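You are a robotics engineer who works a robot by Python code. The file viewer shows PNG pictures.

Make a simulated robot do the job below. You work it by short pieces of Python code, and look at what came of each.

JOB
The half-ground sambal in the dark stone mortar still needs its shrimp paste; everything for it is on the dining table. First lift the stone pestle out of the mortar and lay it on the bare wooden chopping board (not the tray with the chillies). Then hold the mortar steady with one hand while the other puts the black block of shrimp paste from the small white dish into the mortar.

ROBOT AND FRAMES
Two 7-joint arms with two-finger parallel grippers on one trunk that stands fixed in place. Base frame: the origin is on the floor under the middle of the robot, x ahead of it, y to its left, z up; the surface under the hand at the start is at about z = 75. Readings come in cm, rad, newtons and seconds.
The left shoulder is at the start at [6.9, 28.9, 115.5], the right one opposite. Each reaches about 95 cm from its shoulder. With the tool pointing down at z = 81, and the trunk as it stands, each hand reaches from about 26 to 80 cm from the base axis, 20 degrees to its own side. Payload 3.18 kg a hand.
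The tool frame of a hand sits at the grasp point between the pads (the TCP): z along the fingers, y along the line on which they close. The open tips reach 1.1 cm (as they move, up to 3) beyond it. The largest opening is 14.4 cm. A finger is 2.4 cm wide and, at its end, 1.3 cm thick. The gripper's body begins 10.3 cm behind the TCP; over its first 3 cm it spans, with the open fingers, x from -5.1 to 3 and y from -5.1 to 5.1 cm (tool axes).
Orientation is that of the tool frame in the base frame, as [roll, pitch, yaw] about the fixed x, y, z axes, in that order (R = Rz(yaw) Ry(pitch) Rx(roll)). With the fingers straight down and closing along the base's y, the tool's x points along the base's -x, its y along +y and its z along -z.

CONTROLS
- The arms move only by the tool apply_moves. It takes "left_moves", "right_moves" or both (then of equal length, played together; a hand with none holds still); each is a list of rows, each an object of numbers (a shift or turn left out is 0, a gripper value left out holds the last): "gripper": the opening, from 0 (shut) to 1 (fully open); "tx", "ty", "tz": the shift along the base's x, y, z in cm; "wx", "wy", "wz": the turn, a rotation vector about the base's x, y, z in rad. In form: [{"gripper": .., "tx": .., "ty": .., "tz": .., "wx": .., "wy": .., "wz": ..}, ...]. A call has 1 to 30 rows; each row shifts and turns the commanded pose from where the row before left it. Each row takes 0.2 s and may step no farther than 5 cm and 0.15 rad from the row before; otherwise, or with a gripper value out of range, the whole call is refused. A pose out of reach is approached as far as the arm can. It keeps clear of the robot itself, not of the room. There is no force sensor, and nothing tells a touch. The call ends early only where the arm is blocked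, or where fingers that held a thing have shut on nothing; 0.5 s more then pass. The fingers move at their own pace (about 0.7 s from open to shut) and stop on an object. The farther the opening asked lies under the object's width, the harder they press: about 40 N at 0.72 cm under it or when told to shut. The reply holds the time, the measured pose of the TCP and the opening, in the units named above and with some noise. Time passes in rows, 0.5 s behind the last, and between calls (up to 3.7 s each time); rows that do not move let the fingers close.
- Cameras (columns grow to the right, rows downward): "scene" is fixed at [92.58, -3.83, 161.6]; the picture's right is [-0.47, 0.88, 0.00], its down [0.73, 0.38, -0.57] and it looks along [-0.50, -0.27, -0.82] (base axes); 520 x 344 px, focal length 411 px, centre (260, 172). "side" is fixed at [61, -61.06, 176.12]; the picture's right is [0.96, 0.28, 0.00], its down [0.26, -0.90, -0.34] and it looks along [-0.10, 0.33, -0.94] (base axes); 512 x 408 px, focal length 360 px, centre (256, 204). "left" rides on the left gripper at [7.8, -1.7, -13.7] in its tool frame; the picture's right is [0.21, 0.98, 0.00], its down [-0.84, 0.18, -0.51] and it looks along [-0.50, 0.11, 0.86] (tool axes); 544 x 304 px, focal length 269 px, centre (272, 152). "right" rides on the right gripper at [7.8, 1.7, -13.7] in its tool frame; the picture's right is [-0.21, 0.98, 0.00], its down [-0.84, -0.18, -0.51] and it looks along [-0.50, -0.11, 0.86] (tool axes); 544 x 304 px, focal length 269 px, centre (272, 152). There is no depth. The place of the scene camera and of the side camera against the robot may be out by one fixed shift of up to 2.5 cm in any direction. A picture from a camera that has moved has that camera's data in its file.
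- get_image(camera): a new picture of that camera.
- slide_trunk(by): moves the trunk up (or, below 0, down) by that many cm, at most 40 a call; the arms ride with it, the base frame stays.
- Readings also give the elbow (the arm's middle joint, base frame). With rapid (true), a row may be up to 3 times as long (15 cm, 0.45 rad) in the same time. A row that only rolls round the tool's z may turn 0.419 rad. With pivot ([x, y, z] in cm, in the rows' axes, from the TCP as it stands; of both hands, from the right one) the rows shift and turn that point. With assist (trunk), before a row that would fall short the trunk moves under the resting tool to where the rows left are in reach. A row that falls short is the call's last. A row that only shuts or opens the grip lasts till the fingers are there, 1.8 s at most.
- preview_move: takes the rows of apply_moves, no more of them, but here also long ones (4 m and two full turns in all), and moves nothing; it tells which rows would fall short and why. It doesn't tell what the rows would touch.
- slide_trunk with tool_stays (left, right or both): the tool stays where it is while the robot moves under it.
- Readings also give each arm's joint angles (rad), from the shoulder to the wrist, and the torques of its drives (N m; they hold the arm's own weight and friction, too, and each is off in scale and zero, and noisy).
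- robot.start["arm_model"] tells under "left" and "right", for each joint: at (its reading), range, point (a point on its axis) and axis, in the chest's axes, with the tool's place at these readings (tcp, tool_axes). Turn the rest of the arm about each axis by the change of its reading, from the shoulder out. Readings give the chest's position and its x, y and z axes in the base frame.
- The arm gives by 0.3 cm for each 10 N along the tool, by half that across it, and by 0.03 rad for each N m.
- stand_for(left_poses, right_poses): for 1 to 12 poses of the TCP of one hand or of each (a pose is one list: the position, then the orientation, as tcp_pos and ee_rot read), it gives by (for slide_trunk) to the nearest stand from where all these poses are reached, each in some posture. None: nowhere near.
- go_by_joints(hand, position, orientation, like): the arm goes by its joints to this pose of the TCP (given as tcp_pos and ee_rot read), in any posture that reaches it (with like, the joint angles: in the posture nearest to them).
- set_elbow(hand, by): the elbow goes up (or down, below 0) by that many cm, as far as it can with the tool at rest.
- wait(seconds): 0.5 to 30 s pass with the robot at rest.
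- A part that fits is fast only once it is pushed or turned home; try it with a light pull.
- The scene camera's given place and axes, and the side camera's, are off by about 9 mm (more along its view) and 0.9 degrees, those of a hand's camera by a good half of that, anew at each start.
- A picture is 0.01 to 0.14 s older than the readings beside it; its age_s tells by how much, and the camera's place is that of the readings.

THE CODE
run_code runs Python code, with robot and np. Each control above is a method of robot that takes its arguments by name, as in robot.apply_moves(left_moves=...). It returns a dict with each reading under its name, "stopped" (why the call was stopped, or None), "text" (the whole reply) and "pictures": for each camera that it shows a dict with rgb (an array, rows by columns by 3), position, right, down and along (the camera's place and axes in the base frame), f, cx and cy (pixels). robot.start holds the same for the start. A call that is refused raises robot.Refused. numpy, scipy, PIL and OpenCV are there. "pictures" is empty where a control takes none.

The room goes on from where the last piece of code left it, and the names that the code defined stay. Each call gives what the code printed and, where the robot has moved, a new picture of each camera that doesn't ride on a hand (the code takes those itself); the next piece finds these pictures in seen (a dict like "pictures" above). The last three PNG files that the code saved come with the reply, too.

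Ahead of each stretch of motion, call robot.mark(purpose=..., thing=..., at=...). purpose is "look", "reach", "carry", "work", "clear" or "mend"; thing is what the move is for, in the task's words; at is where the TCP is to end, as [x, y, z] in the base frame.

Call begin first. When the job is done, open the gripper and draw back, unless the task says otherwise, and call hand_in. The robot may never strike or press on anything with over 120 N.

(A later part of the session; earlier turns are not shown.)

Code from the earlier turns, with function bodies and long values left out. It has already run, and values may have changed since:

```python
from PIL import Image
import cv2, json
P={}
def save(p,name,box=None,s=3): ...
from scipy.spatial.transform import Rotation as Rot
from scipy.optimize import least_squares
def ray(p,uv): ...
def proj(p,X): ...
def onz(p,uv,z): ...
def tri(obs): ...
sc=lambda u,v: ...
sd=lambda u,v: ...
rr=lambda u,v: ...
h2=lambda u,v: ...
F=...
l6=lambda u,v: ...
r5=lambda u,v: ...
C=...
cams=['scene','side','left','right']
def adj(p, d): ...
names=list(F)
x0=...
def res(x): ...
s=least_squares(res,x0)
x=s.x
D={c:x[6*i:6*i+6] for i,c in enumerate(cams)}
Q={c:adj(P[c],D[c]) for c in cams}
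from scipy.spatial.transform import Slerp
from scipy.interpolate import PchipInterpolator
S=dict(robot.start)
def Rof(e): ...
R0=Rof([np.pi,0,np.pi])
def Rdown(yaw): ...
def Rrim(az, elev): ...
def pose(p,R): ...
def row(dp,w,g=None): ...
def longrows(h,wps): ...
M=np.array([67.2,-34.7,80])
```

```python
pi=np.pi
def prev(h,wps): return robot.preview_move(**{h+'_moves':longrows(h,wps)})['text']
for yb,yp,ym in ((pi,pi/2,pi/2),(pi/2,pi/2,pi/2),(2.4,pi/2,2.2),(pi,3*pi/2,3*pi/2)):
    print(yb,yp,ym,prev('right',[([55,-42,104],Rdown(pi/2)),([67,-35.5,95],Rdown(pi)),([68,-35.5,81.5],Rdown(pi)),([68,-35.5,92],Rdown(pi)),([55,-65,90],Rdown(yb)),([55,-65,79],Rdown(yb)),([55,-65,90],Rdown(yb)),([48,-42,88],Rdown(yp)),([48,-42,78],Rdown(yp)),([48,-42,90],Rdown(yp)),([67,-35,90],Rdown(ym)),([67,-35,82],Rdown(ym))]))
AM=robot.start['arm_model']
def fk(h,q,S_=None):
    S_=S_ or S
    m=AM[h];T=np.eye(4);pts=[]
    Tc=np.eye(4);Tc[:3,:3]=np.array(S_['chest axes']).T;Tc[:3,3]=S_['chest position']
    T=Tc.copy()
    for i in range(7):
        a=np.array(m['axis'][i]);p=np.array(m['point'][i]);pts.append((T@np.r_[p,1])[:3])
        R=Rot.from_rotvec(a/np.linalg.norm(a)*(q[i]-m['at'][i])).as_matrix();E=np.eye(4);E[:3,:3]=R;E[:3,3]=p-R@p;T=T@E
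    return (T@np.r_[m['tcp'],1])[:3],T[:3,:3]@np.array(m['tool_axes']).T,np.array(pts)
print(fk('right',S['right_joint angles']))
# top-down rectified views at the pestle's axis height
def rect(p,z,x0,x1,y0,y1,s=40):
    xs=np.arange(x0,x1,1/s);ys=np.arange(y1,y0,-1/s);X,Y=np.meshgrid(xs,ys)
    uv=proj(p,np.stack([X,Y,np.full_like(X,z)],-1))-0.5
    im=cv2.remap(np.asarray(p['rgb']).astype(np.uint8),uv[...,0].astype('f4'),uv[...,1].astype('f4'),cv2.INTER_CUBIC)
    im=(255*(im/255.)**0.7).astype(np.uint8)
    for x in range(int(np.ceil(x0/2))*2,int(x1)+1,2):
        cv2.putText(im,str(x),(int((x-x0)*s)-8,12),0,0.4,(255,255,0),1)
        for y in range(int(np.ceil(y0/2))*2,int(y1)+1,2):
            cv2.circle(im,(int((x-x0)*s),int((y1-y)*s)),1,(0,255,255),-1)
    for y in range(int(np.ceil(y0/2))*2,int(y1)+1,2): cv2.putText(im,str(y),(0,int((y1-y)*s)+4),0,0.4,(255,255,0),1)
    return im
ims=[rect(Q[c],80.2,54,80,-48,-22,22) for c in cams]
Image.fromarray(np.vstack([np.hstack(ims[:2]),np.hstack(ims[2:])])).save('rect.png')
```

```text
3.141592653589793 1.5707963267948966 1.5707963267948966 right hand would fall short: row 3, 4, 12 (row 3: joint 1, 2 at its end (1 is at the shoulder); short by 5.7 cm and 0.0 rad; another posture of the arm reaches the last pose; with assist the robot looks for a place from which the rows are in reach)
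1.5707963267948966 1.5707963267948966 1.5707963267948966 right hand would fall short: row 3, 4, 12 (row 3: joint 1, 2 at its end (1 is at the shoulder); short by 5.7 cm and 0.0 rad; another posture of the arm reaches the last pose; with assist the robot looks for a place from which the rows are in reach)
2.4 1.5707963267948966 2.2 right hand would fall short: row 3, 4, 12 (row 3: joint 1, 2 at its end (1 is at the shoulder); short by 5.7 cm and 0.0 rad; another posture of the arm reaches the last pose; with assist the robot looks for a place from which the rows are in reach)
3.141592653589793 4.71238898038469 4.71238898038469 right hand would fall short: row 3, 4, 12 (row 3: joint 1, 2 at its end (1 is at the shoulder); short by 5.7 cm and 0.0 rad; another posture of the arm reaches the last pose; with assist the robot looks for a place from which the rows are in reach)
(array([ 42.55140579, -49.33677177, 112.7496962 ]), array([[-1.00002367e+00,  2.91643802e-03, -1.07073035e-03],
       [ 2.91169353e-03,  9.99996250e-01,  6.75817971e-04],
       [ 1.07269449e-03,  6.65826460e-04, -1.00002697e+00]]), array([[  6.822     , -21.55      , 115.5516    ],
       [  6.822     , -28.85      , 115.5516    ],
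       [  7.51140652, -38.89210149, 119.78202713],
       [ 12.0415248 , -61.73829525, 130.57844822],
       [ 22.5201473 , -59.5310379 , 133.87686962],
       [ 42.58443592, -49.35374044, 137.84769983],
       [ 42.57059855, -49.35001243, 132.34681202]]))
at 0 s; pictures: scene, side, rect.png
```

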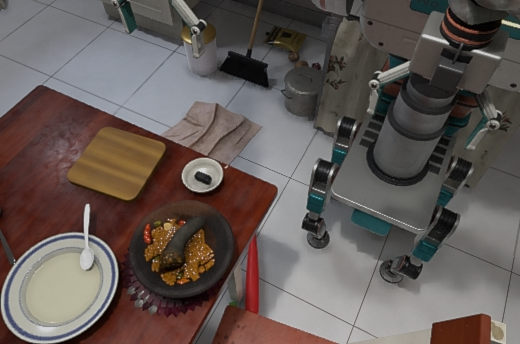

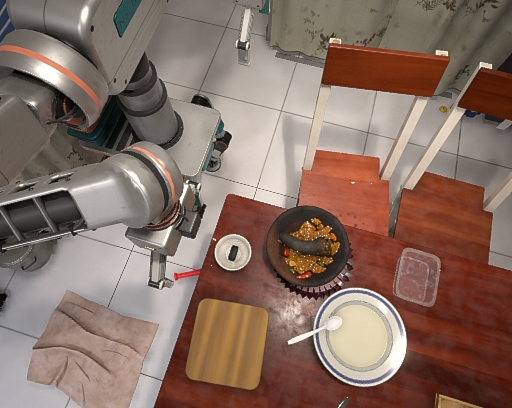

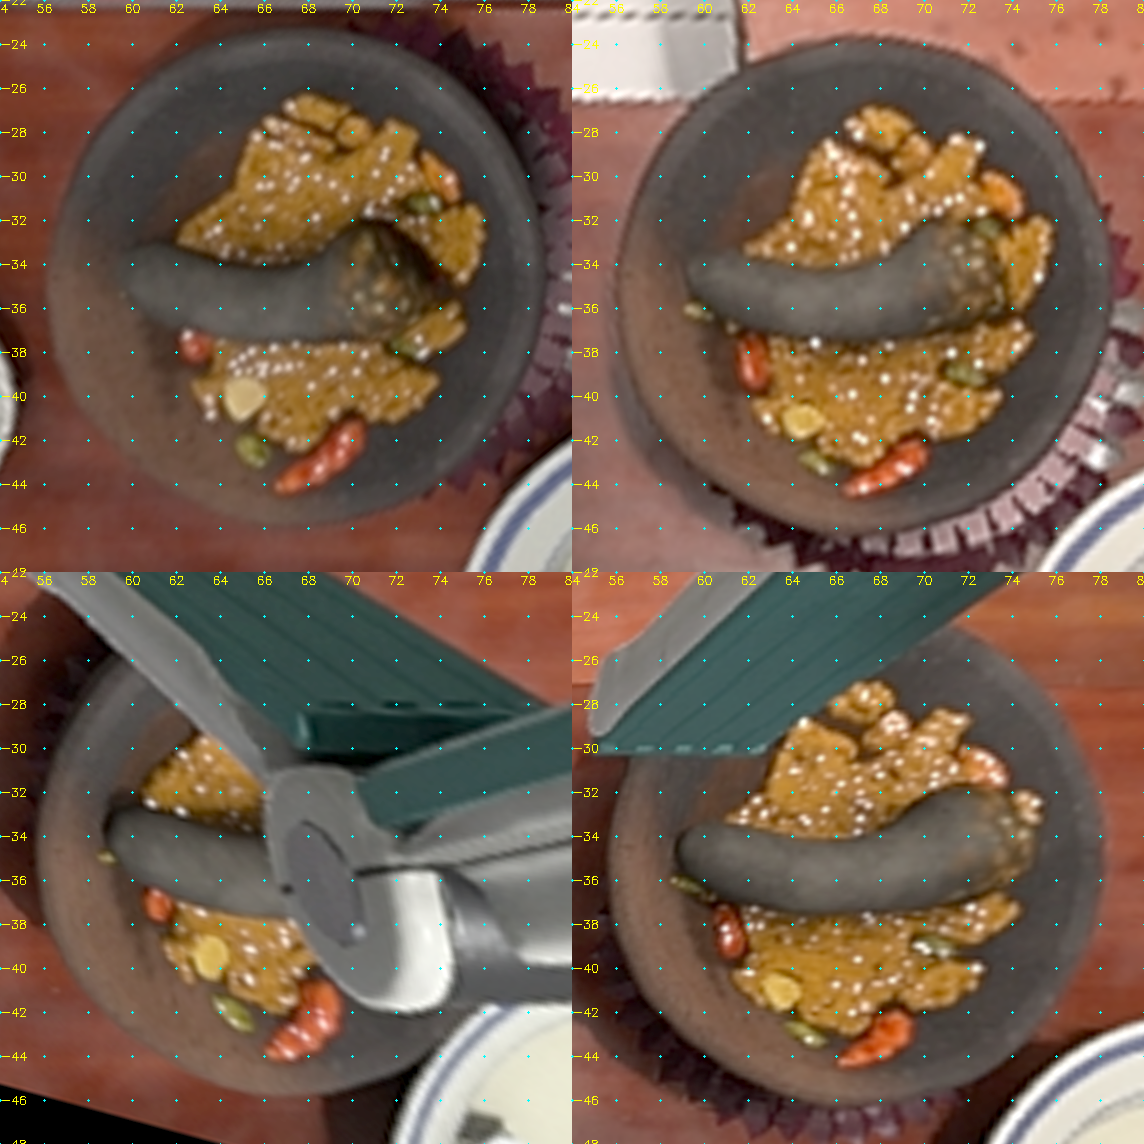

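```python
def ik(h,p,R,q0,S_=None,w=0.02):
    rg=np.array(AM[h]['range'])
    def f(q):
        a,B,_=fk(h,q,S_)
        return np.r_[a-np.array(p),30*(Rot.from_matrix(B)*R.inv()).as_rotvec(),w*(q-q0)]
    s=least_squares(f,np.clip(q0,rg[:,0]+.06,rg[:,1]-.06),bounds=(rg[:,0]+.05,rg[:,1]-.05),max_nfev=60)
    return s.x,np.linalg.norm(s.fun[:6])
rng=np.random.default_rng(0);rg=np.array(AM['right']['range'])
for yaw in (0.1,pi+0.1):
    print('yaw',yaw)
    L=[]
    for i in range(30):
        q,e=ik('right',[67.5,-35.7,81.7],Rdown(yaw),rng.uniform(rg[:,0],rg[:,1]))
        if e<0.05 and q[5]>0:L.append(np.r_[q,fk('right',q)[2][3]])
    for l in sorted(L,key=lambda l:l[-1]):print(np.round(l,2).tolist())
print(robot.stand_for(right_poses=[pose([67.5,-35.7,81.7],Rdown(pi)),pose([55,-65,79],Rdown(pi)),pose([48,-42,78],Rdown(pi/2))],left_poses=[pose([61.8,-25.3,80],Rrim(np.radians(-60),np.radians(40)))])['text'])
for lean in (0.15,0.3,0.45):
  for yaw in (0.1,pi+0.1):
    R=Rot.from_euler('y',-lean)*Rdown(yaw)
    print(lean,yaw,prev('right',[([55,-42,104],Rdown(yaw/2)),([65,-35.5,95],R),([67,-35.7,81.5],R)]))
```

```text
yaw 0.1
[0.95, 0.19, -0.1, 1.18, 2.17, 2.75, 1.86, 36.02, -35.52, 94.63]
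[0.98, -0.07, 0.33, 1.18, 1.65, 2.7, 1.58, 37.03, -27.14, 95.08]
[1.19, -0.35, 0.93, 1.18, 1.37, 2.24, 1.63, 38.89, -18.67, 101.31]
[1.19, -0.35, 0.93, 1.18, 1.37, 2.24, 1.63, 38.89, -18.67, 101.31]
[1.19, 0.59, -0.94, 1.18, -2.81, 2.15, 2.72, 35.93, -46.98, 102.95]
[1.19, 0.59, -0.94, 1.18, -2.81, 2.15, 2.72, 35.93, -46.98, 102.95]
[1.19, 0.59, -0.94, 1.18, -2.81, 2.15, 2.72, 35.93, -46.98, 102.95]
[1.19, 0.59, -0.94, 1.18, -2.81, 2.15, 2.72, 35.93, -46.98, 102.95]
[1.84, -0.35, 2.21, 1.18, 0.78, 1.33, 1.99, 41.61, -18.67, 120.15]
[1.88, -0.32, 2.29, 1.18, 0.72, 1.28, 2.03, 41.67, -19.46, 121.22]
[1.9, -0.31, 2.34, 1.18, 0.68, 1.24, 2.06, 41.7, -20.03, 121.88]
yaw 3.241592653589793
[0.95, 0.21, -0.12, 1.18, 2.22, 2.74, -1.25, 35.98, -36.04, 94.75]
[0.98, -0.05, 0.3, 1.18, 1.68, 2.72, -1.55, 36.93, -27.8, 94.89]
[1.0, 0.38, -0.41, 1.18, 2.72, 2.54, -0.89, 35.71, -41.06, 96.82]
[1.19, -0.35, 0.93, 1.18, 1.37, 2.24, -1.52, 38.89, -18.67, 101.32]
[1.57, 0.67, -1.67, 1.18, -2.08, 1.68, -0.1, 37.08, -49.1, 112.57]
[1.58, 0.67, -1.69, 1.18, -2.07, 1.67, -0.09, 37.1, -49.09, 112.73]
[1.7, 0.65, -1.92, 1.18, -1.86, 1.53, -0.05, 37.6, -48.52, 115.76]
[1.8, 0.61, -2.12, 1.18, -1.67, 1.41, -0.03, 38.08, -47.56, 118.3]
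[1.87, -0.33, 2.28, 1.18, 0.73, 1.28, -1.11, 41.66, -19.34, 121.06]
by: -10.0
0.15 0.1 right hand would fall short: row 2, 3 (row 2: joint 1, 7 at its end (1 is at the shoulder); short by 11.4 cm and 0.122 rad; another posture of the arm reaches the last pose; with assist the robot looks for a place from which the rows are in reach)
0.15 3.241592653589793 every row is in reach
0.3 0.1 right hand would fall short: row 2, 3 (row 2: joint 1, 7 at its end (1 is at the shoulder); short by 12.7 cm and 0.262 rad; another posture of the arm reaches the last pose; with assist the robot looks for a place from which the rows are in reach)
0.3 3.241592653589793 every row is in reach
0.45 0.1 right hand would fall short: row 2, 3 (row 2: joint 1, 7 at its end (1 is at the shoulder); short by 13.3 cm and 0.384 rad; another posture of the arm reaches the last pose; with assist the robot looks for a place from which the rows are in reach)
0.45 3.241592653589793 every row is in reach
at 0 s; pictures: scene, side
```

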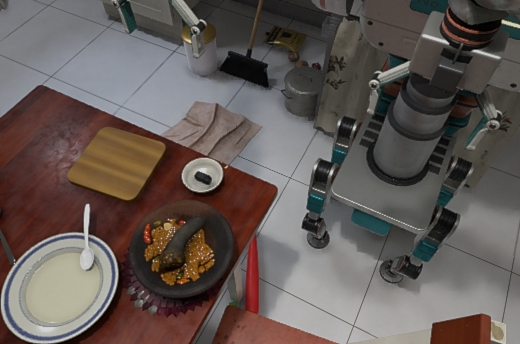

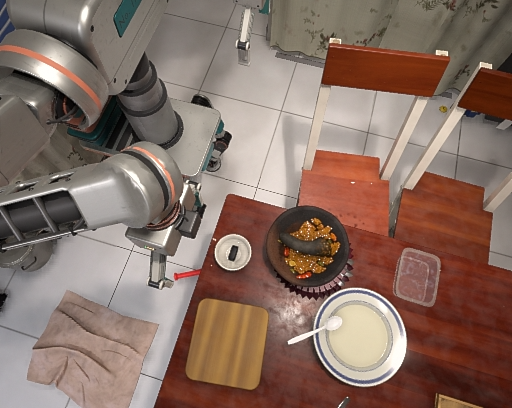

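```python
print('chair post',tri([(Q['side'],np.array([333,41.])),(Q['left'],h2(785,405))]))
def upd(r):
    global S
    S={**S,**{k:v for k,v in r.items() if k!='pictures'}}
    print('stopped:',r['stopped'],'t',r.get('time'))
    for h in('left','right'):print(h,S[h+'_tcp_pos'],S[h+'_ee_rot'],S[h+'_opening'],'q',S[h+'_joint angles'],'tau',S[h+'_joint torques'],'elb',S[h+'_elbow'])
    return r
robot.mark(purpose='reach',thing='stone pestle',at=[67.5,-35.7,81.7])
r=upd(robot.slide_trunk(by=-10))
print(S['chest position'],S['chest axes'])
for yb,yp,ym in ((pi,pi/2,pi/2),(2.3,pi/2,pi/2)):
    print(yb,yp,ym,prev('right',[([55,-42,100],Rdown(pi/2)),([67,-35.5,93],Rdown(pi)),([68,-35.5,81.5],Rdown(pi)),([68,-35.5,92],Rdown(pi)),([55,-65,90],Rdown(yb)),([55,-65,79],Rdown(yb)),([55,-65,90],Rdown(yb)),([48,-42,88],Rdown(yp)),([48,-42,78],Rdown(yp)),([48,-42,90],Rdown(yp)),([67,-35,90],Rdown(ym)),([67,-35,82],Rdown(ym))]))
print(prev('right',[([67,-35.5,93],Rdown(0.1)),([68,-35.5,81.5],Rdown(0.1))]))
for azd in (-45,-60,-75,-90):
  for el in (35,45):
    az=np.radians(azd);R=Rrim(az,np.radians(el));p=M-10.8*np.array([np.cos(az),np.sin(az),0])
    print(azd,el,prev('left',[(p-8*R.as_matrix()[:,2],R),(p,R)]))
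```

```text
chair post (array([59.16071611, 23.79594549, 92.74434659]), [array([-0. ,  0.1]), array([0.1, 0.1])])
stopped: None t 2.0
left [41.95, -0.46, 103.55] [-3.14, 0.0, 3.14] 14.42 q [2.499, 0.201, -1.45, 1.827, -1.646, 2.005, -2.128] tau [10.74, 3.24, 6.21, -2.4, -0.17, -0.06, 0.13] elb [42.99, 33.13, 124.36]
right [42.64, -49.37, 102.67] [-3.138, 0.0, 3.142] 14.37 q [0.62, 2.136, 0.04, 2.005, -1.587, 1.967, 2.883] tau [7.53, 14.69, 9.7, -6.66, -0.03, 0.1, -0.03] elb [10.55, -59.63, 124.83]
[10.61, 0.04, 105.7] [[0.9327, 0.0, -0.3607], [0.0001, 1.0, 0.0002], [0.3607, -0.0002, 0.9327]]
3.141592653589793 1.5707963267948966 1.5707963267948966 every row is in reach
2.3 1.5707963267948966 1.5707963267948966 every row is in reach
right hand would fall short: row 2 (row 2: joint 1, 7 at its end (1 is at the shoulder); short by 2.9 cm and 0.0 rad; another posture of the arm reaches the last pose; with assist the robot looks for a place from which the rows are in reach)
-45 35 left hand would fall short: row 2 (row 2: the arm would meet the robot's body; short by 7.6 cm and 0.0 rad; the last pose is in reach with the trunk moved by -5.0 cm; with assist the robot looks for a place from which the rows are in reach)
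-45 45 every row is in reach
-60 35 every row is in reach
-60 45 every row is in reach
-75 35 every row is in reach
-75 45 every row is in reach
-90 35 every row is in reach
-90 45 every row is in reach
at 2 s; pictures: scene, side
```

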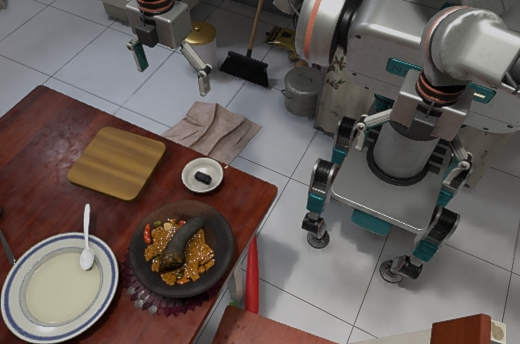

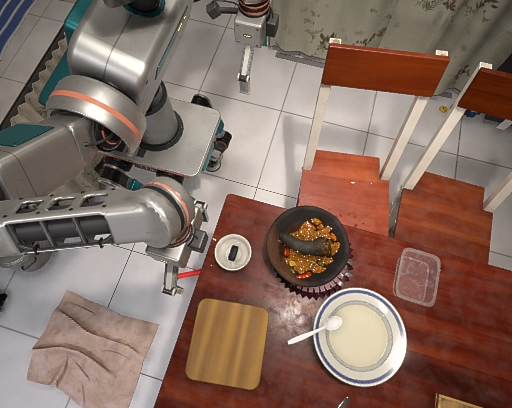

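```python
P1={c:robot.get_image(camera=c)['pictures'][c] for c in cams}
S1=dict(S)
for lean in (0.1,0.2,0.3):
  for yaw in (0.1,0.2):
    Rg=Rot.from_euler('z',yaw)*Rot.from_euler('y',-lean)*R0
    Rb=Rot.from_euler('z',0.3)*Rg
    print(lean,yaw,prev('right',[([66,-35.5,92],Rg),([67.5,-35.7,81.3],Rg),([67,-35.5,90],Rg),([55,-65,88],Rb),([55,-65,79],Rb),([55,-65,86],Rb),([48,-42,86],Rdown(pi/2)),([48,-42,78],Rdown(pi/2)),([48,-42,88],Rdown(pi/2)),([67,-35,88],Rdown(pi/2)),([67,-35,82],Rdown(pi/2))]))
save(P1['right'],'right.png',(260,0,480,250),5)
save(P1['left'],'left.png',None,2)
save(P1['scene'],'scene.png',(100,0,240,120),8)
```

```text
0.1 0.1 right hand would fall short: row 2, 3 (row 2: joint 1, 7 at its end (1 is at the shoulder); short by 8.5 cm and 0.0 rad; another posture of the arm reaches the last pose; with assist the robot looks for a place from which the rows are in reach)
0.1 0.2 right hand would fall short: row 2 (row 2: joint 1, 7 at its end (1 is at the shoulder); short by 3.8 cm and 0.017 rad; another posture of the arm reaches the last pose; with assist the robot looks for a place from which the rows are in reach)
0.2 0.1 right hand would fall short: row 1, 2, 3 (row 1: joint 1, 7 at its end (1 is at the shoulder); short by 4.9 cm and 0.035 rad; another posture of the arm reaches the last pose; with assist the robot looks for a place from which the rows are in reach)
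0.2 0.2 right hand would fall short: row 2, 3 (row 2: joint 1, 7 at its end (1 is at the shoulder); short by 9.2 cm and 0.0 rad; another posture of the arm reaches the last pose; with assist the robot looks for a place from which the rows are in reach)
0.3 0.1 right hand would fall short: row 1, 2, 3, 4 (row 1: joint 1, 7 at its end (1 is at the shoulder); short by 10.1 cm and 0.105 rad; another posture of the arm reaches the last pose; with assist the robot looks for a place from which the rows are in reach)
0.3 0.2 right hand would fall short: row 1, 2, 3 (row 1: joint 1, 7 at its end (1 is at the shoulder); short by 6.2 cm and 0.07 rad; another posture of the arm reaches the last pose; with assist the robot looks for a place from which the rows are in reach)
at 2 s; pictures: scene, side, right.png, left.png, scene.png
```

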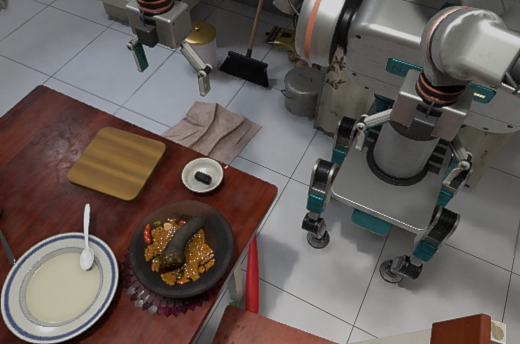

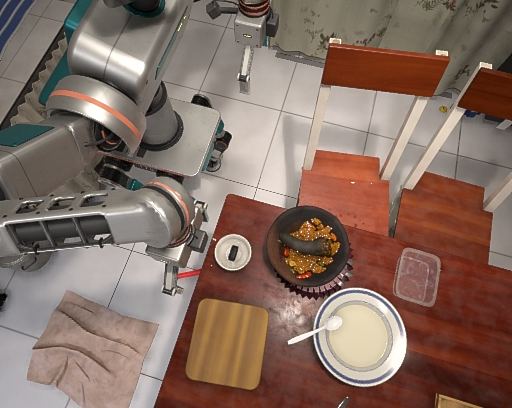

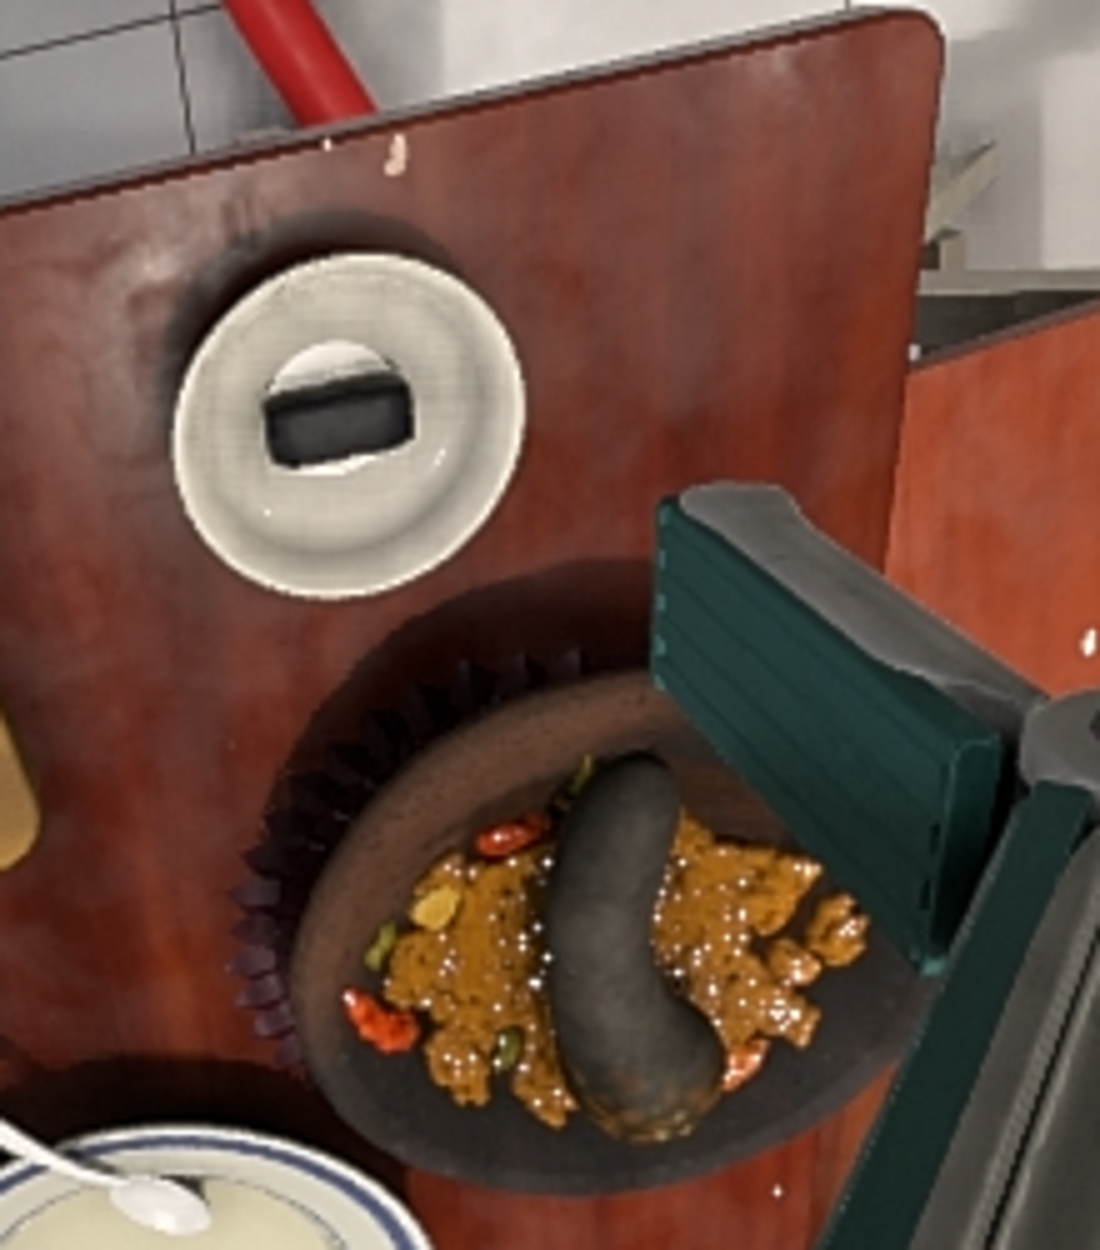

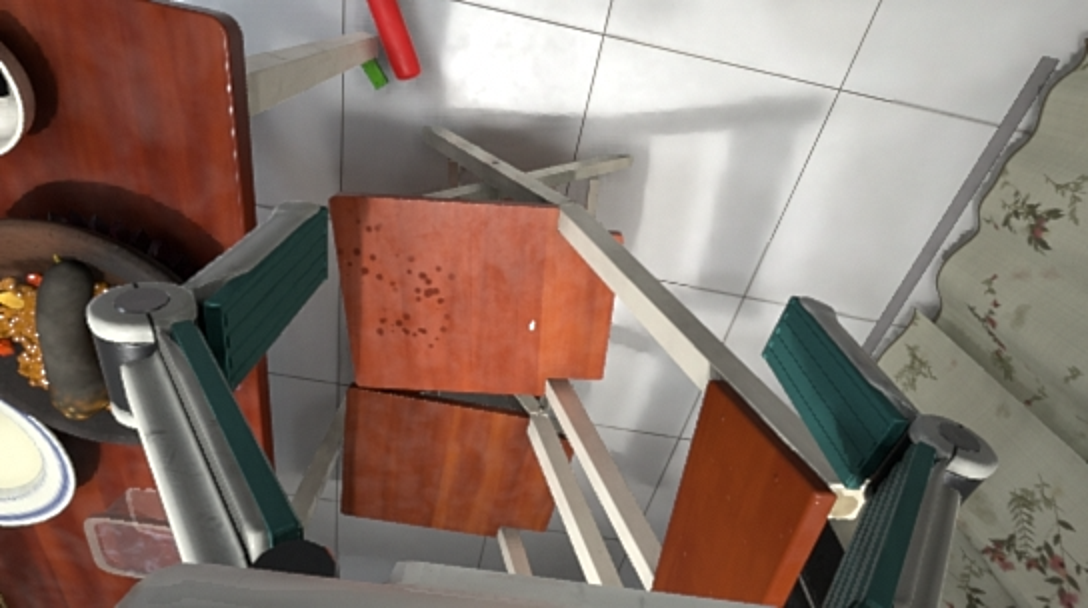

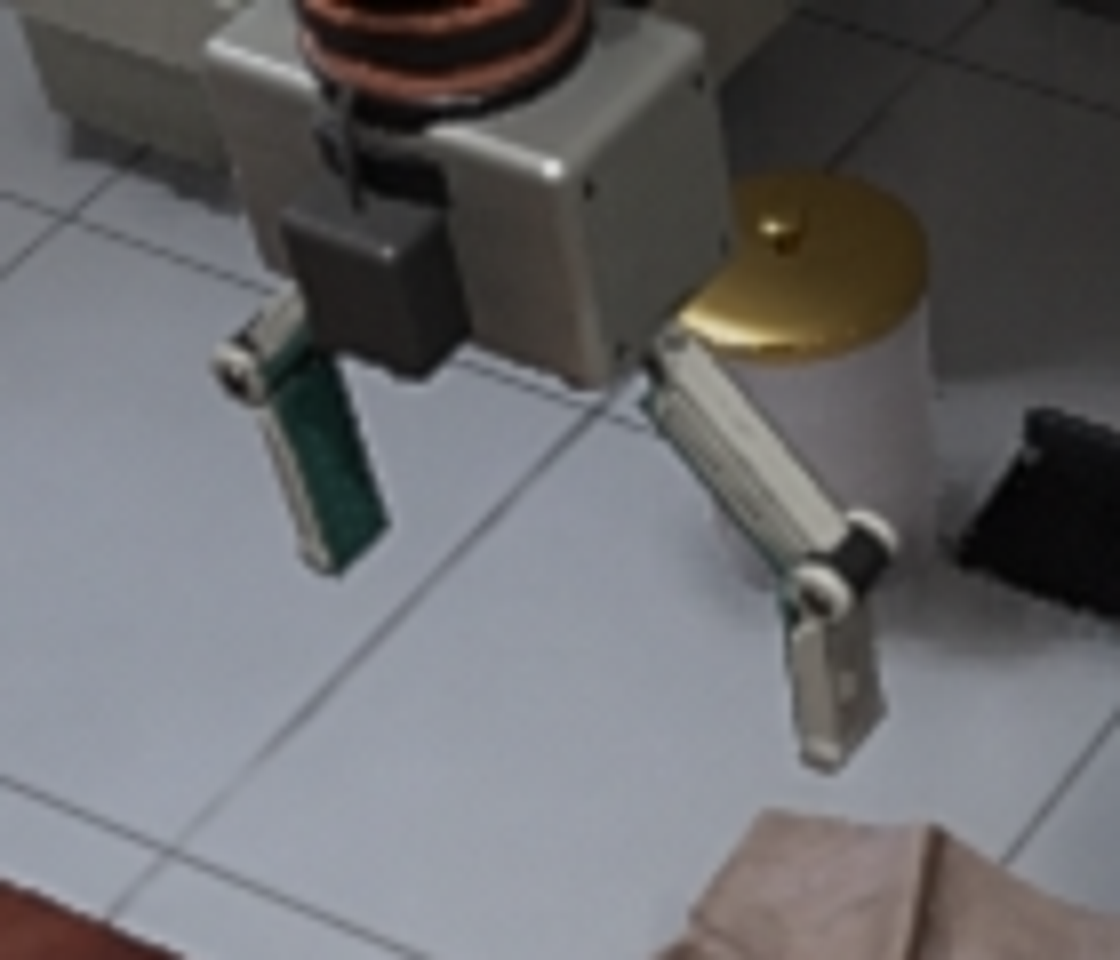

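```python
for lean in (0,-0.08,-0.15):
  for yaw in (0.12,0.18,0.24):
    Rg=Rot.from_euler('z',yaw)*Rot.from_euler('y',-lean)*R0
    Rb=Rot.from_euler('z',0.6)*Rg
    print(lean,yaw,prev('right',[([66,-35.5,92],Rg),([68,-35.5,81],Rg),([67,-35.5,90],Rg),([55,-65,88],Rb),([55,-65,79],Rb),([55,-65,86],Rb),([48,-42,86],Rdown(pi/2)),([48,-42,78],Rdown(pi/2)),([48,-42,88],Rdown(pi/2)),([67,-35,88],Rdown(pi/2)),([67,-35,82],Rdown(pi/2))]))
Q1={c:adj(P1[c],D[c]) for c in cams}
ims=[rect(p,80.2,57,77,-42,-29,30) for p in (Q1['scene'],Q1['side'],Q1['left'],Q1['right'])]
Image.fromarray(np.vstack([np.hstack(ims[:2]),np.hstack(ims[2:])])).save('rect.png')
```

```text
0 0.12 right hand would fall short: row 2 (row 2: joint 1, 7 at its end (1 is at the shoulder); short by 2.6 cm and 0.0 rad; another posture of the arm reaches the last pose; with assist the robot looks for a place from which the rows are in reach)
0 0.18 every row is in reach
0 0.24 every row is in reach
-0.08 0.12 every row is in reach
-0.08 0.18 every row is in reach
-0.08 0.24 every row is in reach
-0.15 0.12 every row is in reach
-0.15 0.18 every row is in reach
-0.15 0.24 every row is in reach
at 2 s; pictures: scene, side, rect.png
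```

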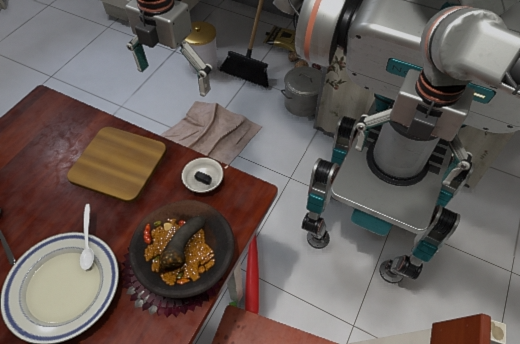

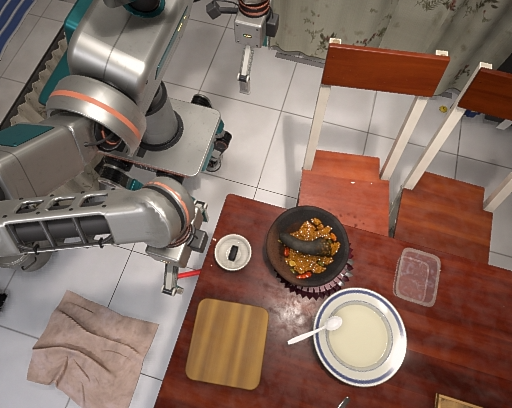

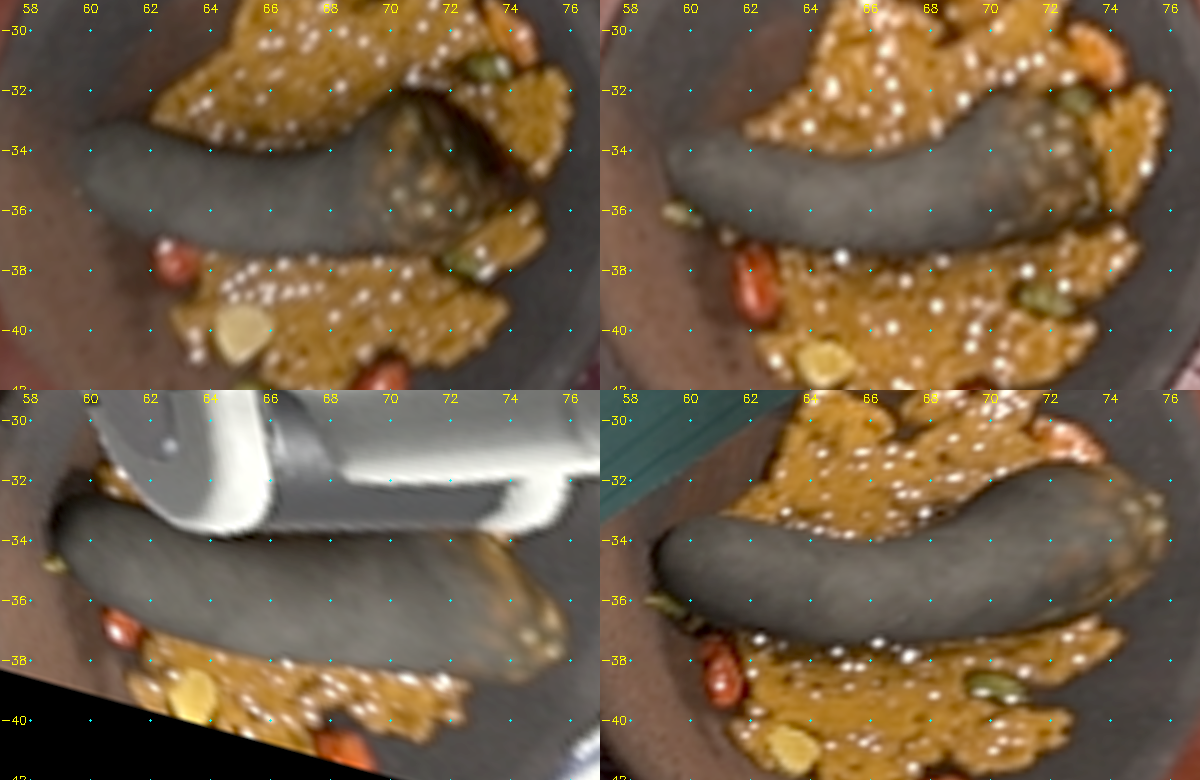

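```python
def path(h,wps,g=None,v=4.0,wv=0.13,n=None,start=None,gfrom=0.0):
    """smooth eased path through waypoints -> rows"""
    p0,Rs=start if start else (np.array(S[h+'_tcp_pos']),Rof(S[h+'_ee_rot']))
    ps=np.array([p0]+[np.array(w[0],float) for w in wps]);Rl=[Rs]+[w[1] for w in wps]
    d=[max(np.linalg.norm(ps[i+1]-ps[i])/v,(Rl[i+1]*Rl[i].inv()).magnitude()/wv,1e-3) for i in range(len(wps))]
    t=np.r_[0,np.cumsum(d)];f=PchipInterpolator(t,ps);sl=Slerp(t,Rot.concatenate(Rl))
    tt=np.linspace(0,t[-1],400);pp=f(tt);RR=sl(tt)
    ds=np.maximum(np.linalg.norm(np.diff(pp,axis=0),axis=1)/v,(RR[1:]*RR[:-1].inv()).magnitude()/wv)+1e-9
    s=np.r_[0,np.cumsum(ds)]
    N=n or max(3,int(np.ceil(s[-1]+1.8)))
    w=np.ones(N)
    for i,k in enumerate((0.35,0.75)):
        if i<N: w[i]=min(w[i],k);w[-1-i]=min(w[-1-i],k)
    u=np.interp(np.r_[0,np.cumsum(w)]/w.sum()*s[-1],s,tt);u=np.clip(u,0,t[-1])
    pp=f(u);RR=sl(u)
    return [row(pp[i+1]-pp[i],(RR[i+1]*RR[i].inv()).as_rotvec(),g if i>=gfrom*N else None) for i in range(N)]
Rg=Rot.from_euler('z',0.2)*Rot.from_euler('y',0.05)*R0
rows=path('right',[([67.0,-35.7,91],Rg)],g=0.5)
print(len(rows))
robot.mark(purpose='reach',thing='stone pestle',at=[67.4,-35.6,81.8])
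r=upd(robot.apply_moves(right_moves=rows))
print(list(r['pictures']))
P2={c:robot.get_image(camera=c)['pictures'][c] for c in cams};S2=dict(S)
save(P2['right'],'right.png',None,3)
```

```text
10
stopped: None t 4.5
left [41.96, -0.43, 103.54] [-3.14, 0.0, 3.14] 14.42 q [2.499, 0.201, -1.452, 1.826, -1.646, 2.005, -2.128] tau [10.35, 4.5, 6.54, -2.57, -0.12, -0.11, 0.07] elb [43.01, 33.39, 124.81]
right [66.8, -35.78, 91.09] [3.137, -0.052, -2.945] 7.25 q [-0.548, 2.484, 0.799, 1.422, -1.503, 1.684, 2.934] tau [22.76, 6.09, 10.08, -5.83, -0.05, 0.01, 0.01] elb [37.58, -49.5, 121.45]
[]
at 5 s; pictures: scene, side, right.png
```

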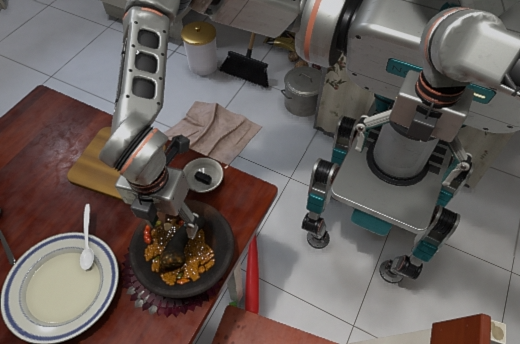

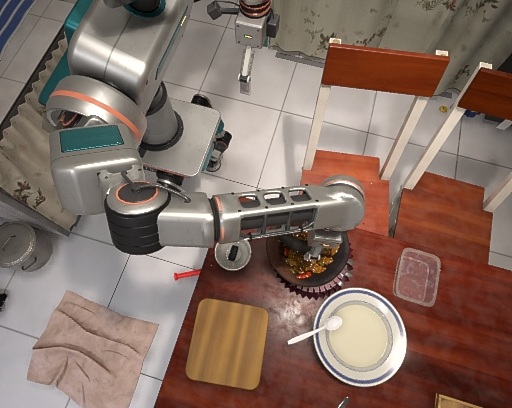

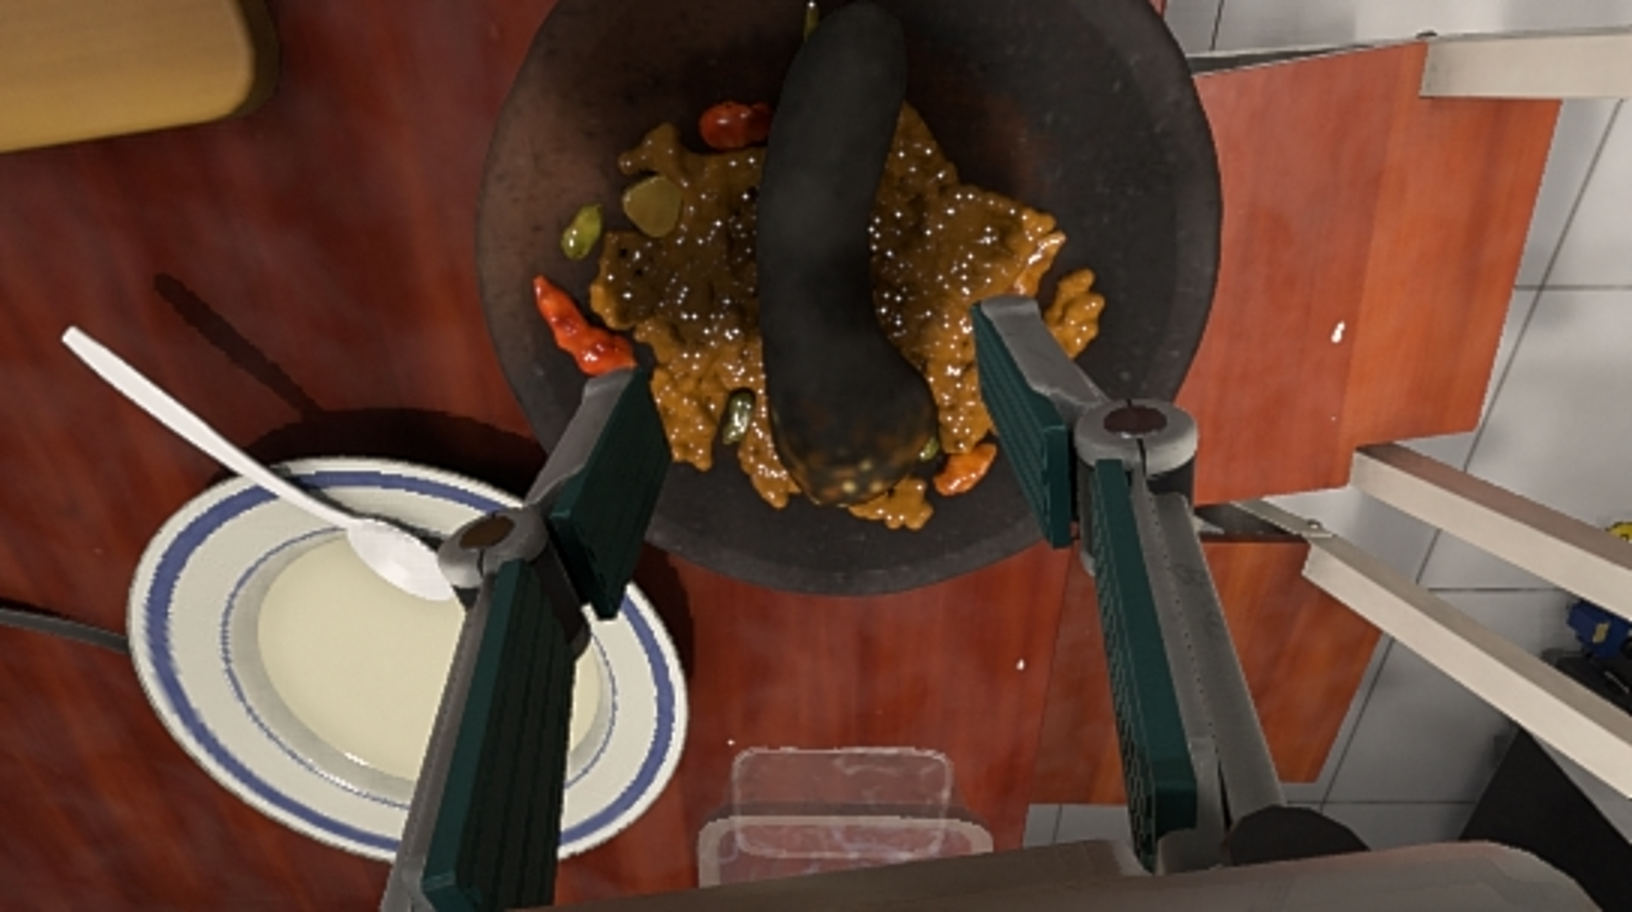

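```python
h3=lambda u,v:np.array([u/3,v/3]); r1=lambda u,v:np.array([260+u/5,v/5])
PIC={'scene':('scene',P['scene']),'side':('side',P['side']),'left':('left',P['left']),'right':('right',P['right']),'right1':('right',P1['right']),'left1':('left',P1['left']),'right2':('right',P2['right'])}
F['garlic'].update(right1=r1(435,908),right2=h3(653,205))
F['green'].update(right1=r1(381,946),right2=h3(582,232))
F['chilitip'].update(right1=r1(346,992),right2=h3(539,279))
F['spoonend'].update(right2=h3(68,333))
F['orange'].update(right2=h3(966,469))
F['paste'].update(right1=r1(339,420))
F['seatdot'].update(right1=r1(1089,640),right2=h3(1338,332),left1=h2(532,325))
F['tabledot'].update(right1=r1(396,163))
F['green2']=dict(side=sd(752,417),right=rr(463,945),right1=r1(507,1048),right2=h3(737,417))
F['dot2']=dict(right=r5(1056,946),left=np.array([60+494/6,40+994/6]),right1=r1(777,1190),right2=h3(1021,665))
F['dot2'].pop('right')
F.pop('chili',None)
C['mortar']['right2']=[h3(*a) for a in [(557,0),(505,100),(480,190),(476,260),(495,360),(540,445),(660,548),(750,583),(850,596),(950,580),(1040,540),(1185,395),(1213,300),(1222,210),(1205,110),(1155,0)]]
C['mortar']['right1']=[r1(*a) for a in [(290,975),(310,870),(370,785),(450,722),(550,683),(645,668),(330,1085),(420,1160),(560,1193),(700,1175),(830,1115)]]
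C['dish']['right1']=[r1(*a) for a in [(172,440),(200,345),(270,276),(360,252),(450,275),(510,340),(526,410),(500,500),(430,572),(335,601),(245,578),(190,515)]]
def BA():
    global D,QQ,XX,CC
    names=list(F)
    x0=np.concatenate([np.zeros(24)]+[tri([(PIC[c][1],uv) for c,uv in F[k].items()])[0] for k in names]+[[66,-35,80,11.4],[48,-42,77,5.3]])
    def res(x):
        Dd={c:x[6*i:6*i+6] for i,c in enumerate(cams)}
        Q={n:adj(p,Dd[c]) for n,(c,p) in PIC.items()}
        r=[]
        for i,c in enumerate(cams):
            s=(1.4,0.01) if i<2 else (0.3,0.006)
            r+=list(x[6*i:6*i+3]/s[0])+list(x[6*i+3:6*i+6]/s[1])
        for j,k in enumerate(names):
            X=x[24+3*j:27+3*j]
            for c,uv in F[k].items(): r+=list((proj(Q[c],X)-uv)/0.6)
        for j,k in enumerate(C):
            cc=x[len(x)-8+4*j:][:4]
            for c,pts in C[k].items():
                for uv in pts: r.append((np.linalg.norm(onz(Q[c],uv,cc[2])[:2]-cc[:2])-cc[3])/0.25)
        return np.array(r)
    s=least_squares(res,x0,loss='soft_l1');x=s.x
    D={c:x[6*i:6*i+6] for i,c in enumerate(cams)}
    QQ={n:adj(p,D[c]) for n,(c,p) in PIC.items()}
    XX={k:x[24+3*j:27+3*j] for j,k in enumerate(names)};CC=x[-8:].reshape(2,4)
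    print(s.cost);print(x[:24].reshape(4,6).round(3))
    for k in names:print(k,XX[k].round(2),max(np.abs(proj(QQ[c],XX[k])-uv).max() for c,uv in F[k].items()).round(1))
    print(CC.round(2))
np.set_printoptions(suppress=True)
BA()
def tool_pt(p,S_,h,uv,ax,val):
    o,d=ray(p,uv);R=Rof(S_[h+'_ee_rot']).inv();o=R.apply(o-np.array(S_[h+'_tcp_pos']));d=R.apply(d)
    return (o+d*(val-o[ax])/d[ax]).round(2)
for uv,y in ((r5(117,524),-7.2),(r5(196,676),-7.2),(rr(730,480),7.2),(rr(725,705),7.2)):print('open',tool_pt(QQ['right'],robot.start,'right',uv,1,y))
for uv,y,xx in ((h3(645,368),-3.62,1.2),(h3(671,450),-3.62,-1.2),(h3(973,305),3.62,1.2),(h3(980,395),3.62,-1.2)):print('half',tool_pt(QQ['right2'],S2,'right',uv,1,y),tool_pt(QQ['right2'],S2,'right',uv,0,xx))
ims=[rect(QQ[c],80.2,57,77,-42,-29,30) for c in ('side','right2','left1','scene')]
Image.fromarray(np.vstack([np.hstack(ims[:2]),np.hstack(ims[2:])])).save('rect.png')
ims=[rect(QQ[c],78.0,59,77,-44,-26,32) for c in ('side','right2','right1','scene')]
Image.fromarray(np.vstack([np.hstack(ims[:2]),np.hstack(ims[2:])])).save('rect2.png')
ims=[rect(QQ[c],75.3,40,68,-79,-51,20) for c in ('side','right2','right1','scene')]
Image.fromarray(np.vstack([np.hstack(ims[:2]),np.hstack(ims[2:])])).save('rect3.png')
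```

```text
30.850746750175503
[[ 0.922 -0.525 -0.778 -0.008  0.009  0.005]
 [-0.616 -0.042  0.44   0.006 -0.001 -0.001]
 [-0.227  0.011 -0.157 -0.003  0.001  0.006]
 [ 0.458 -0.027  0.218 -0.001  0.008 -0.001]]
paste [ 47.97 -41.32  76.48] 0.5
garlic [ 64.34 -40.25  79.53] 0.3
green [ 64.98 -42.32  80.22] 0.2
spoonend [ 68.19 -59.91  79.61] 0.3
orange [ 73.42 -30.05  79.97] 0.1
seatdot [80.98  5.61 44.23] 0.4
tabledot [ 41.53 -38.73  74.8 ] 0.7
chilitip [ 66.26 -43.72  80.76] 0.3
green2 [ 71.68 -38.1   79.16] 0.4
dot2 [ 87.64 -25.32  74.23] 0.5
[[ 67.05 -34.28  80.66  11.28]
 [ 48.   -41.38  77.99   5.16]]
open [ 1.05 -7.2   1.69]
open [-1.46 -7.2   1.77]
open [1.62 7.2  0.19]
open [-0.69  7.2   0.21]
half [ 0.4  -3.62  4.47] [ 1.2  -2.99  2.46]
half [-1.84 -3.62  4.26] [-1.2  -3.24  3.06]
half [ 2.65  3.62 -1.3 ] [1.2  4.09 2.32]
half [ 0.79  3.62 -0.84] [-1.2   4.09  2.9 ]
at 5 s; pictures: rect.png, rect2.png, rect3.png
```

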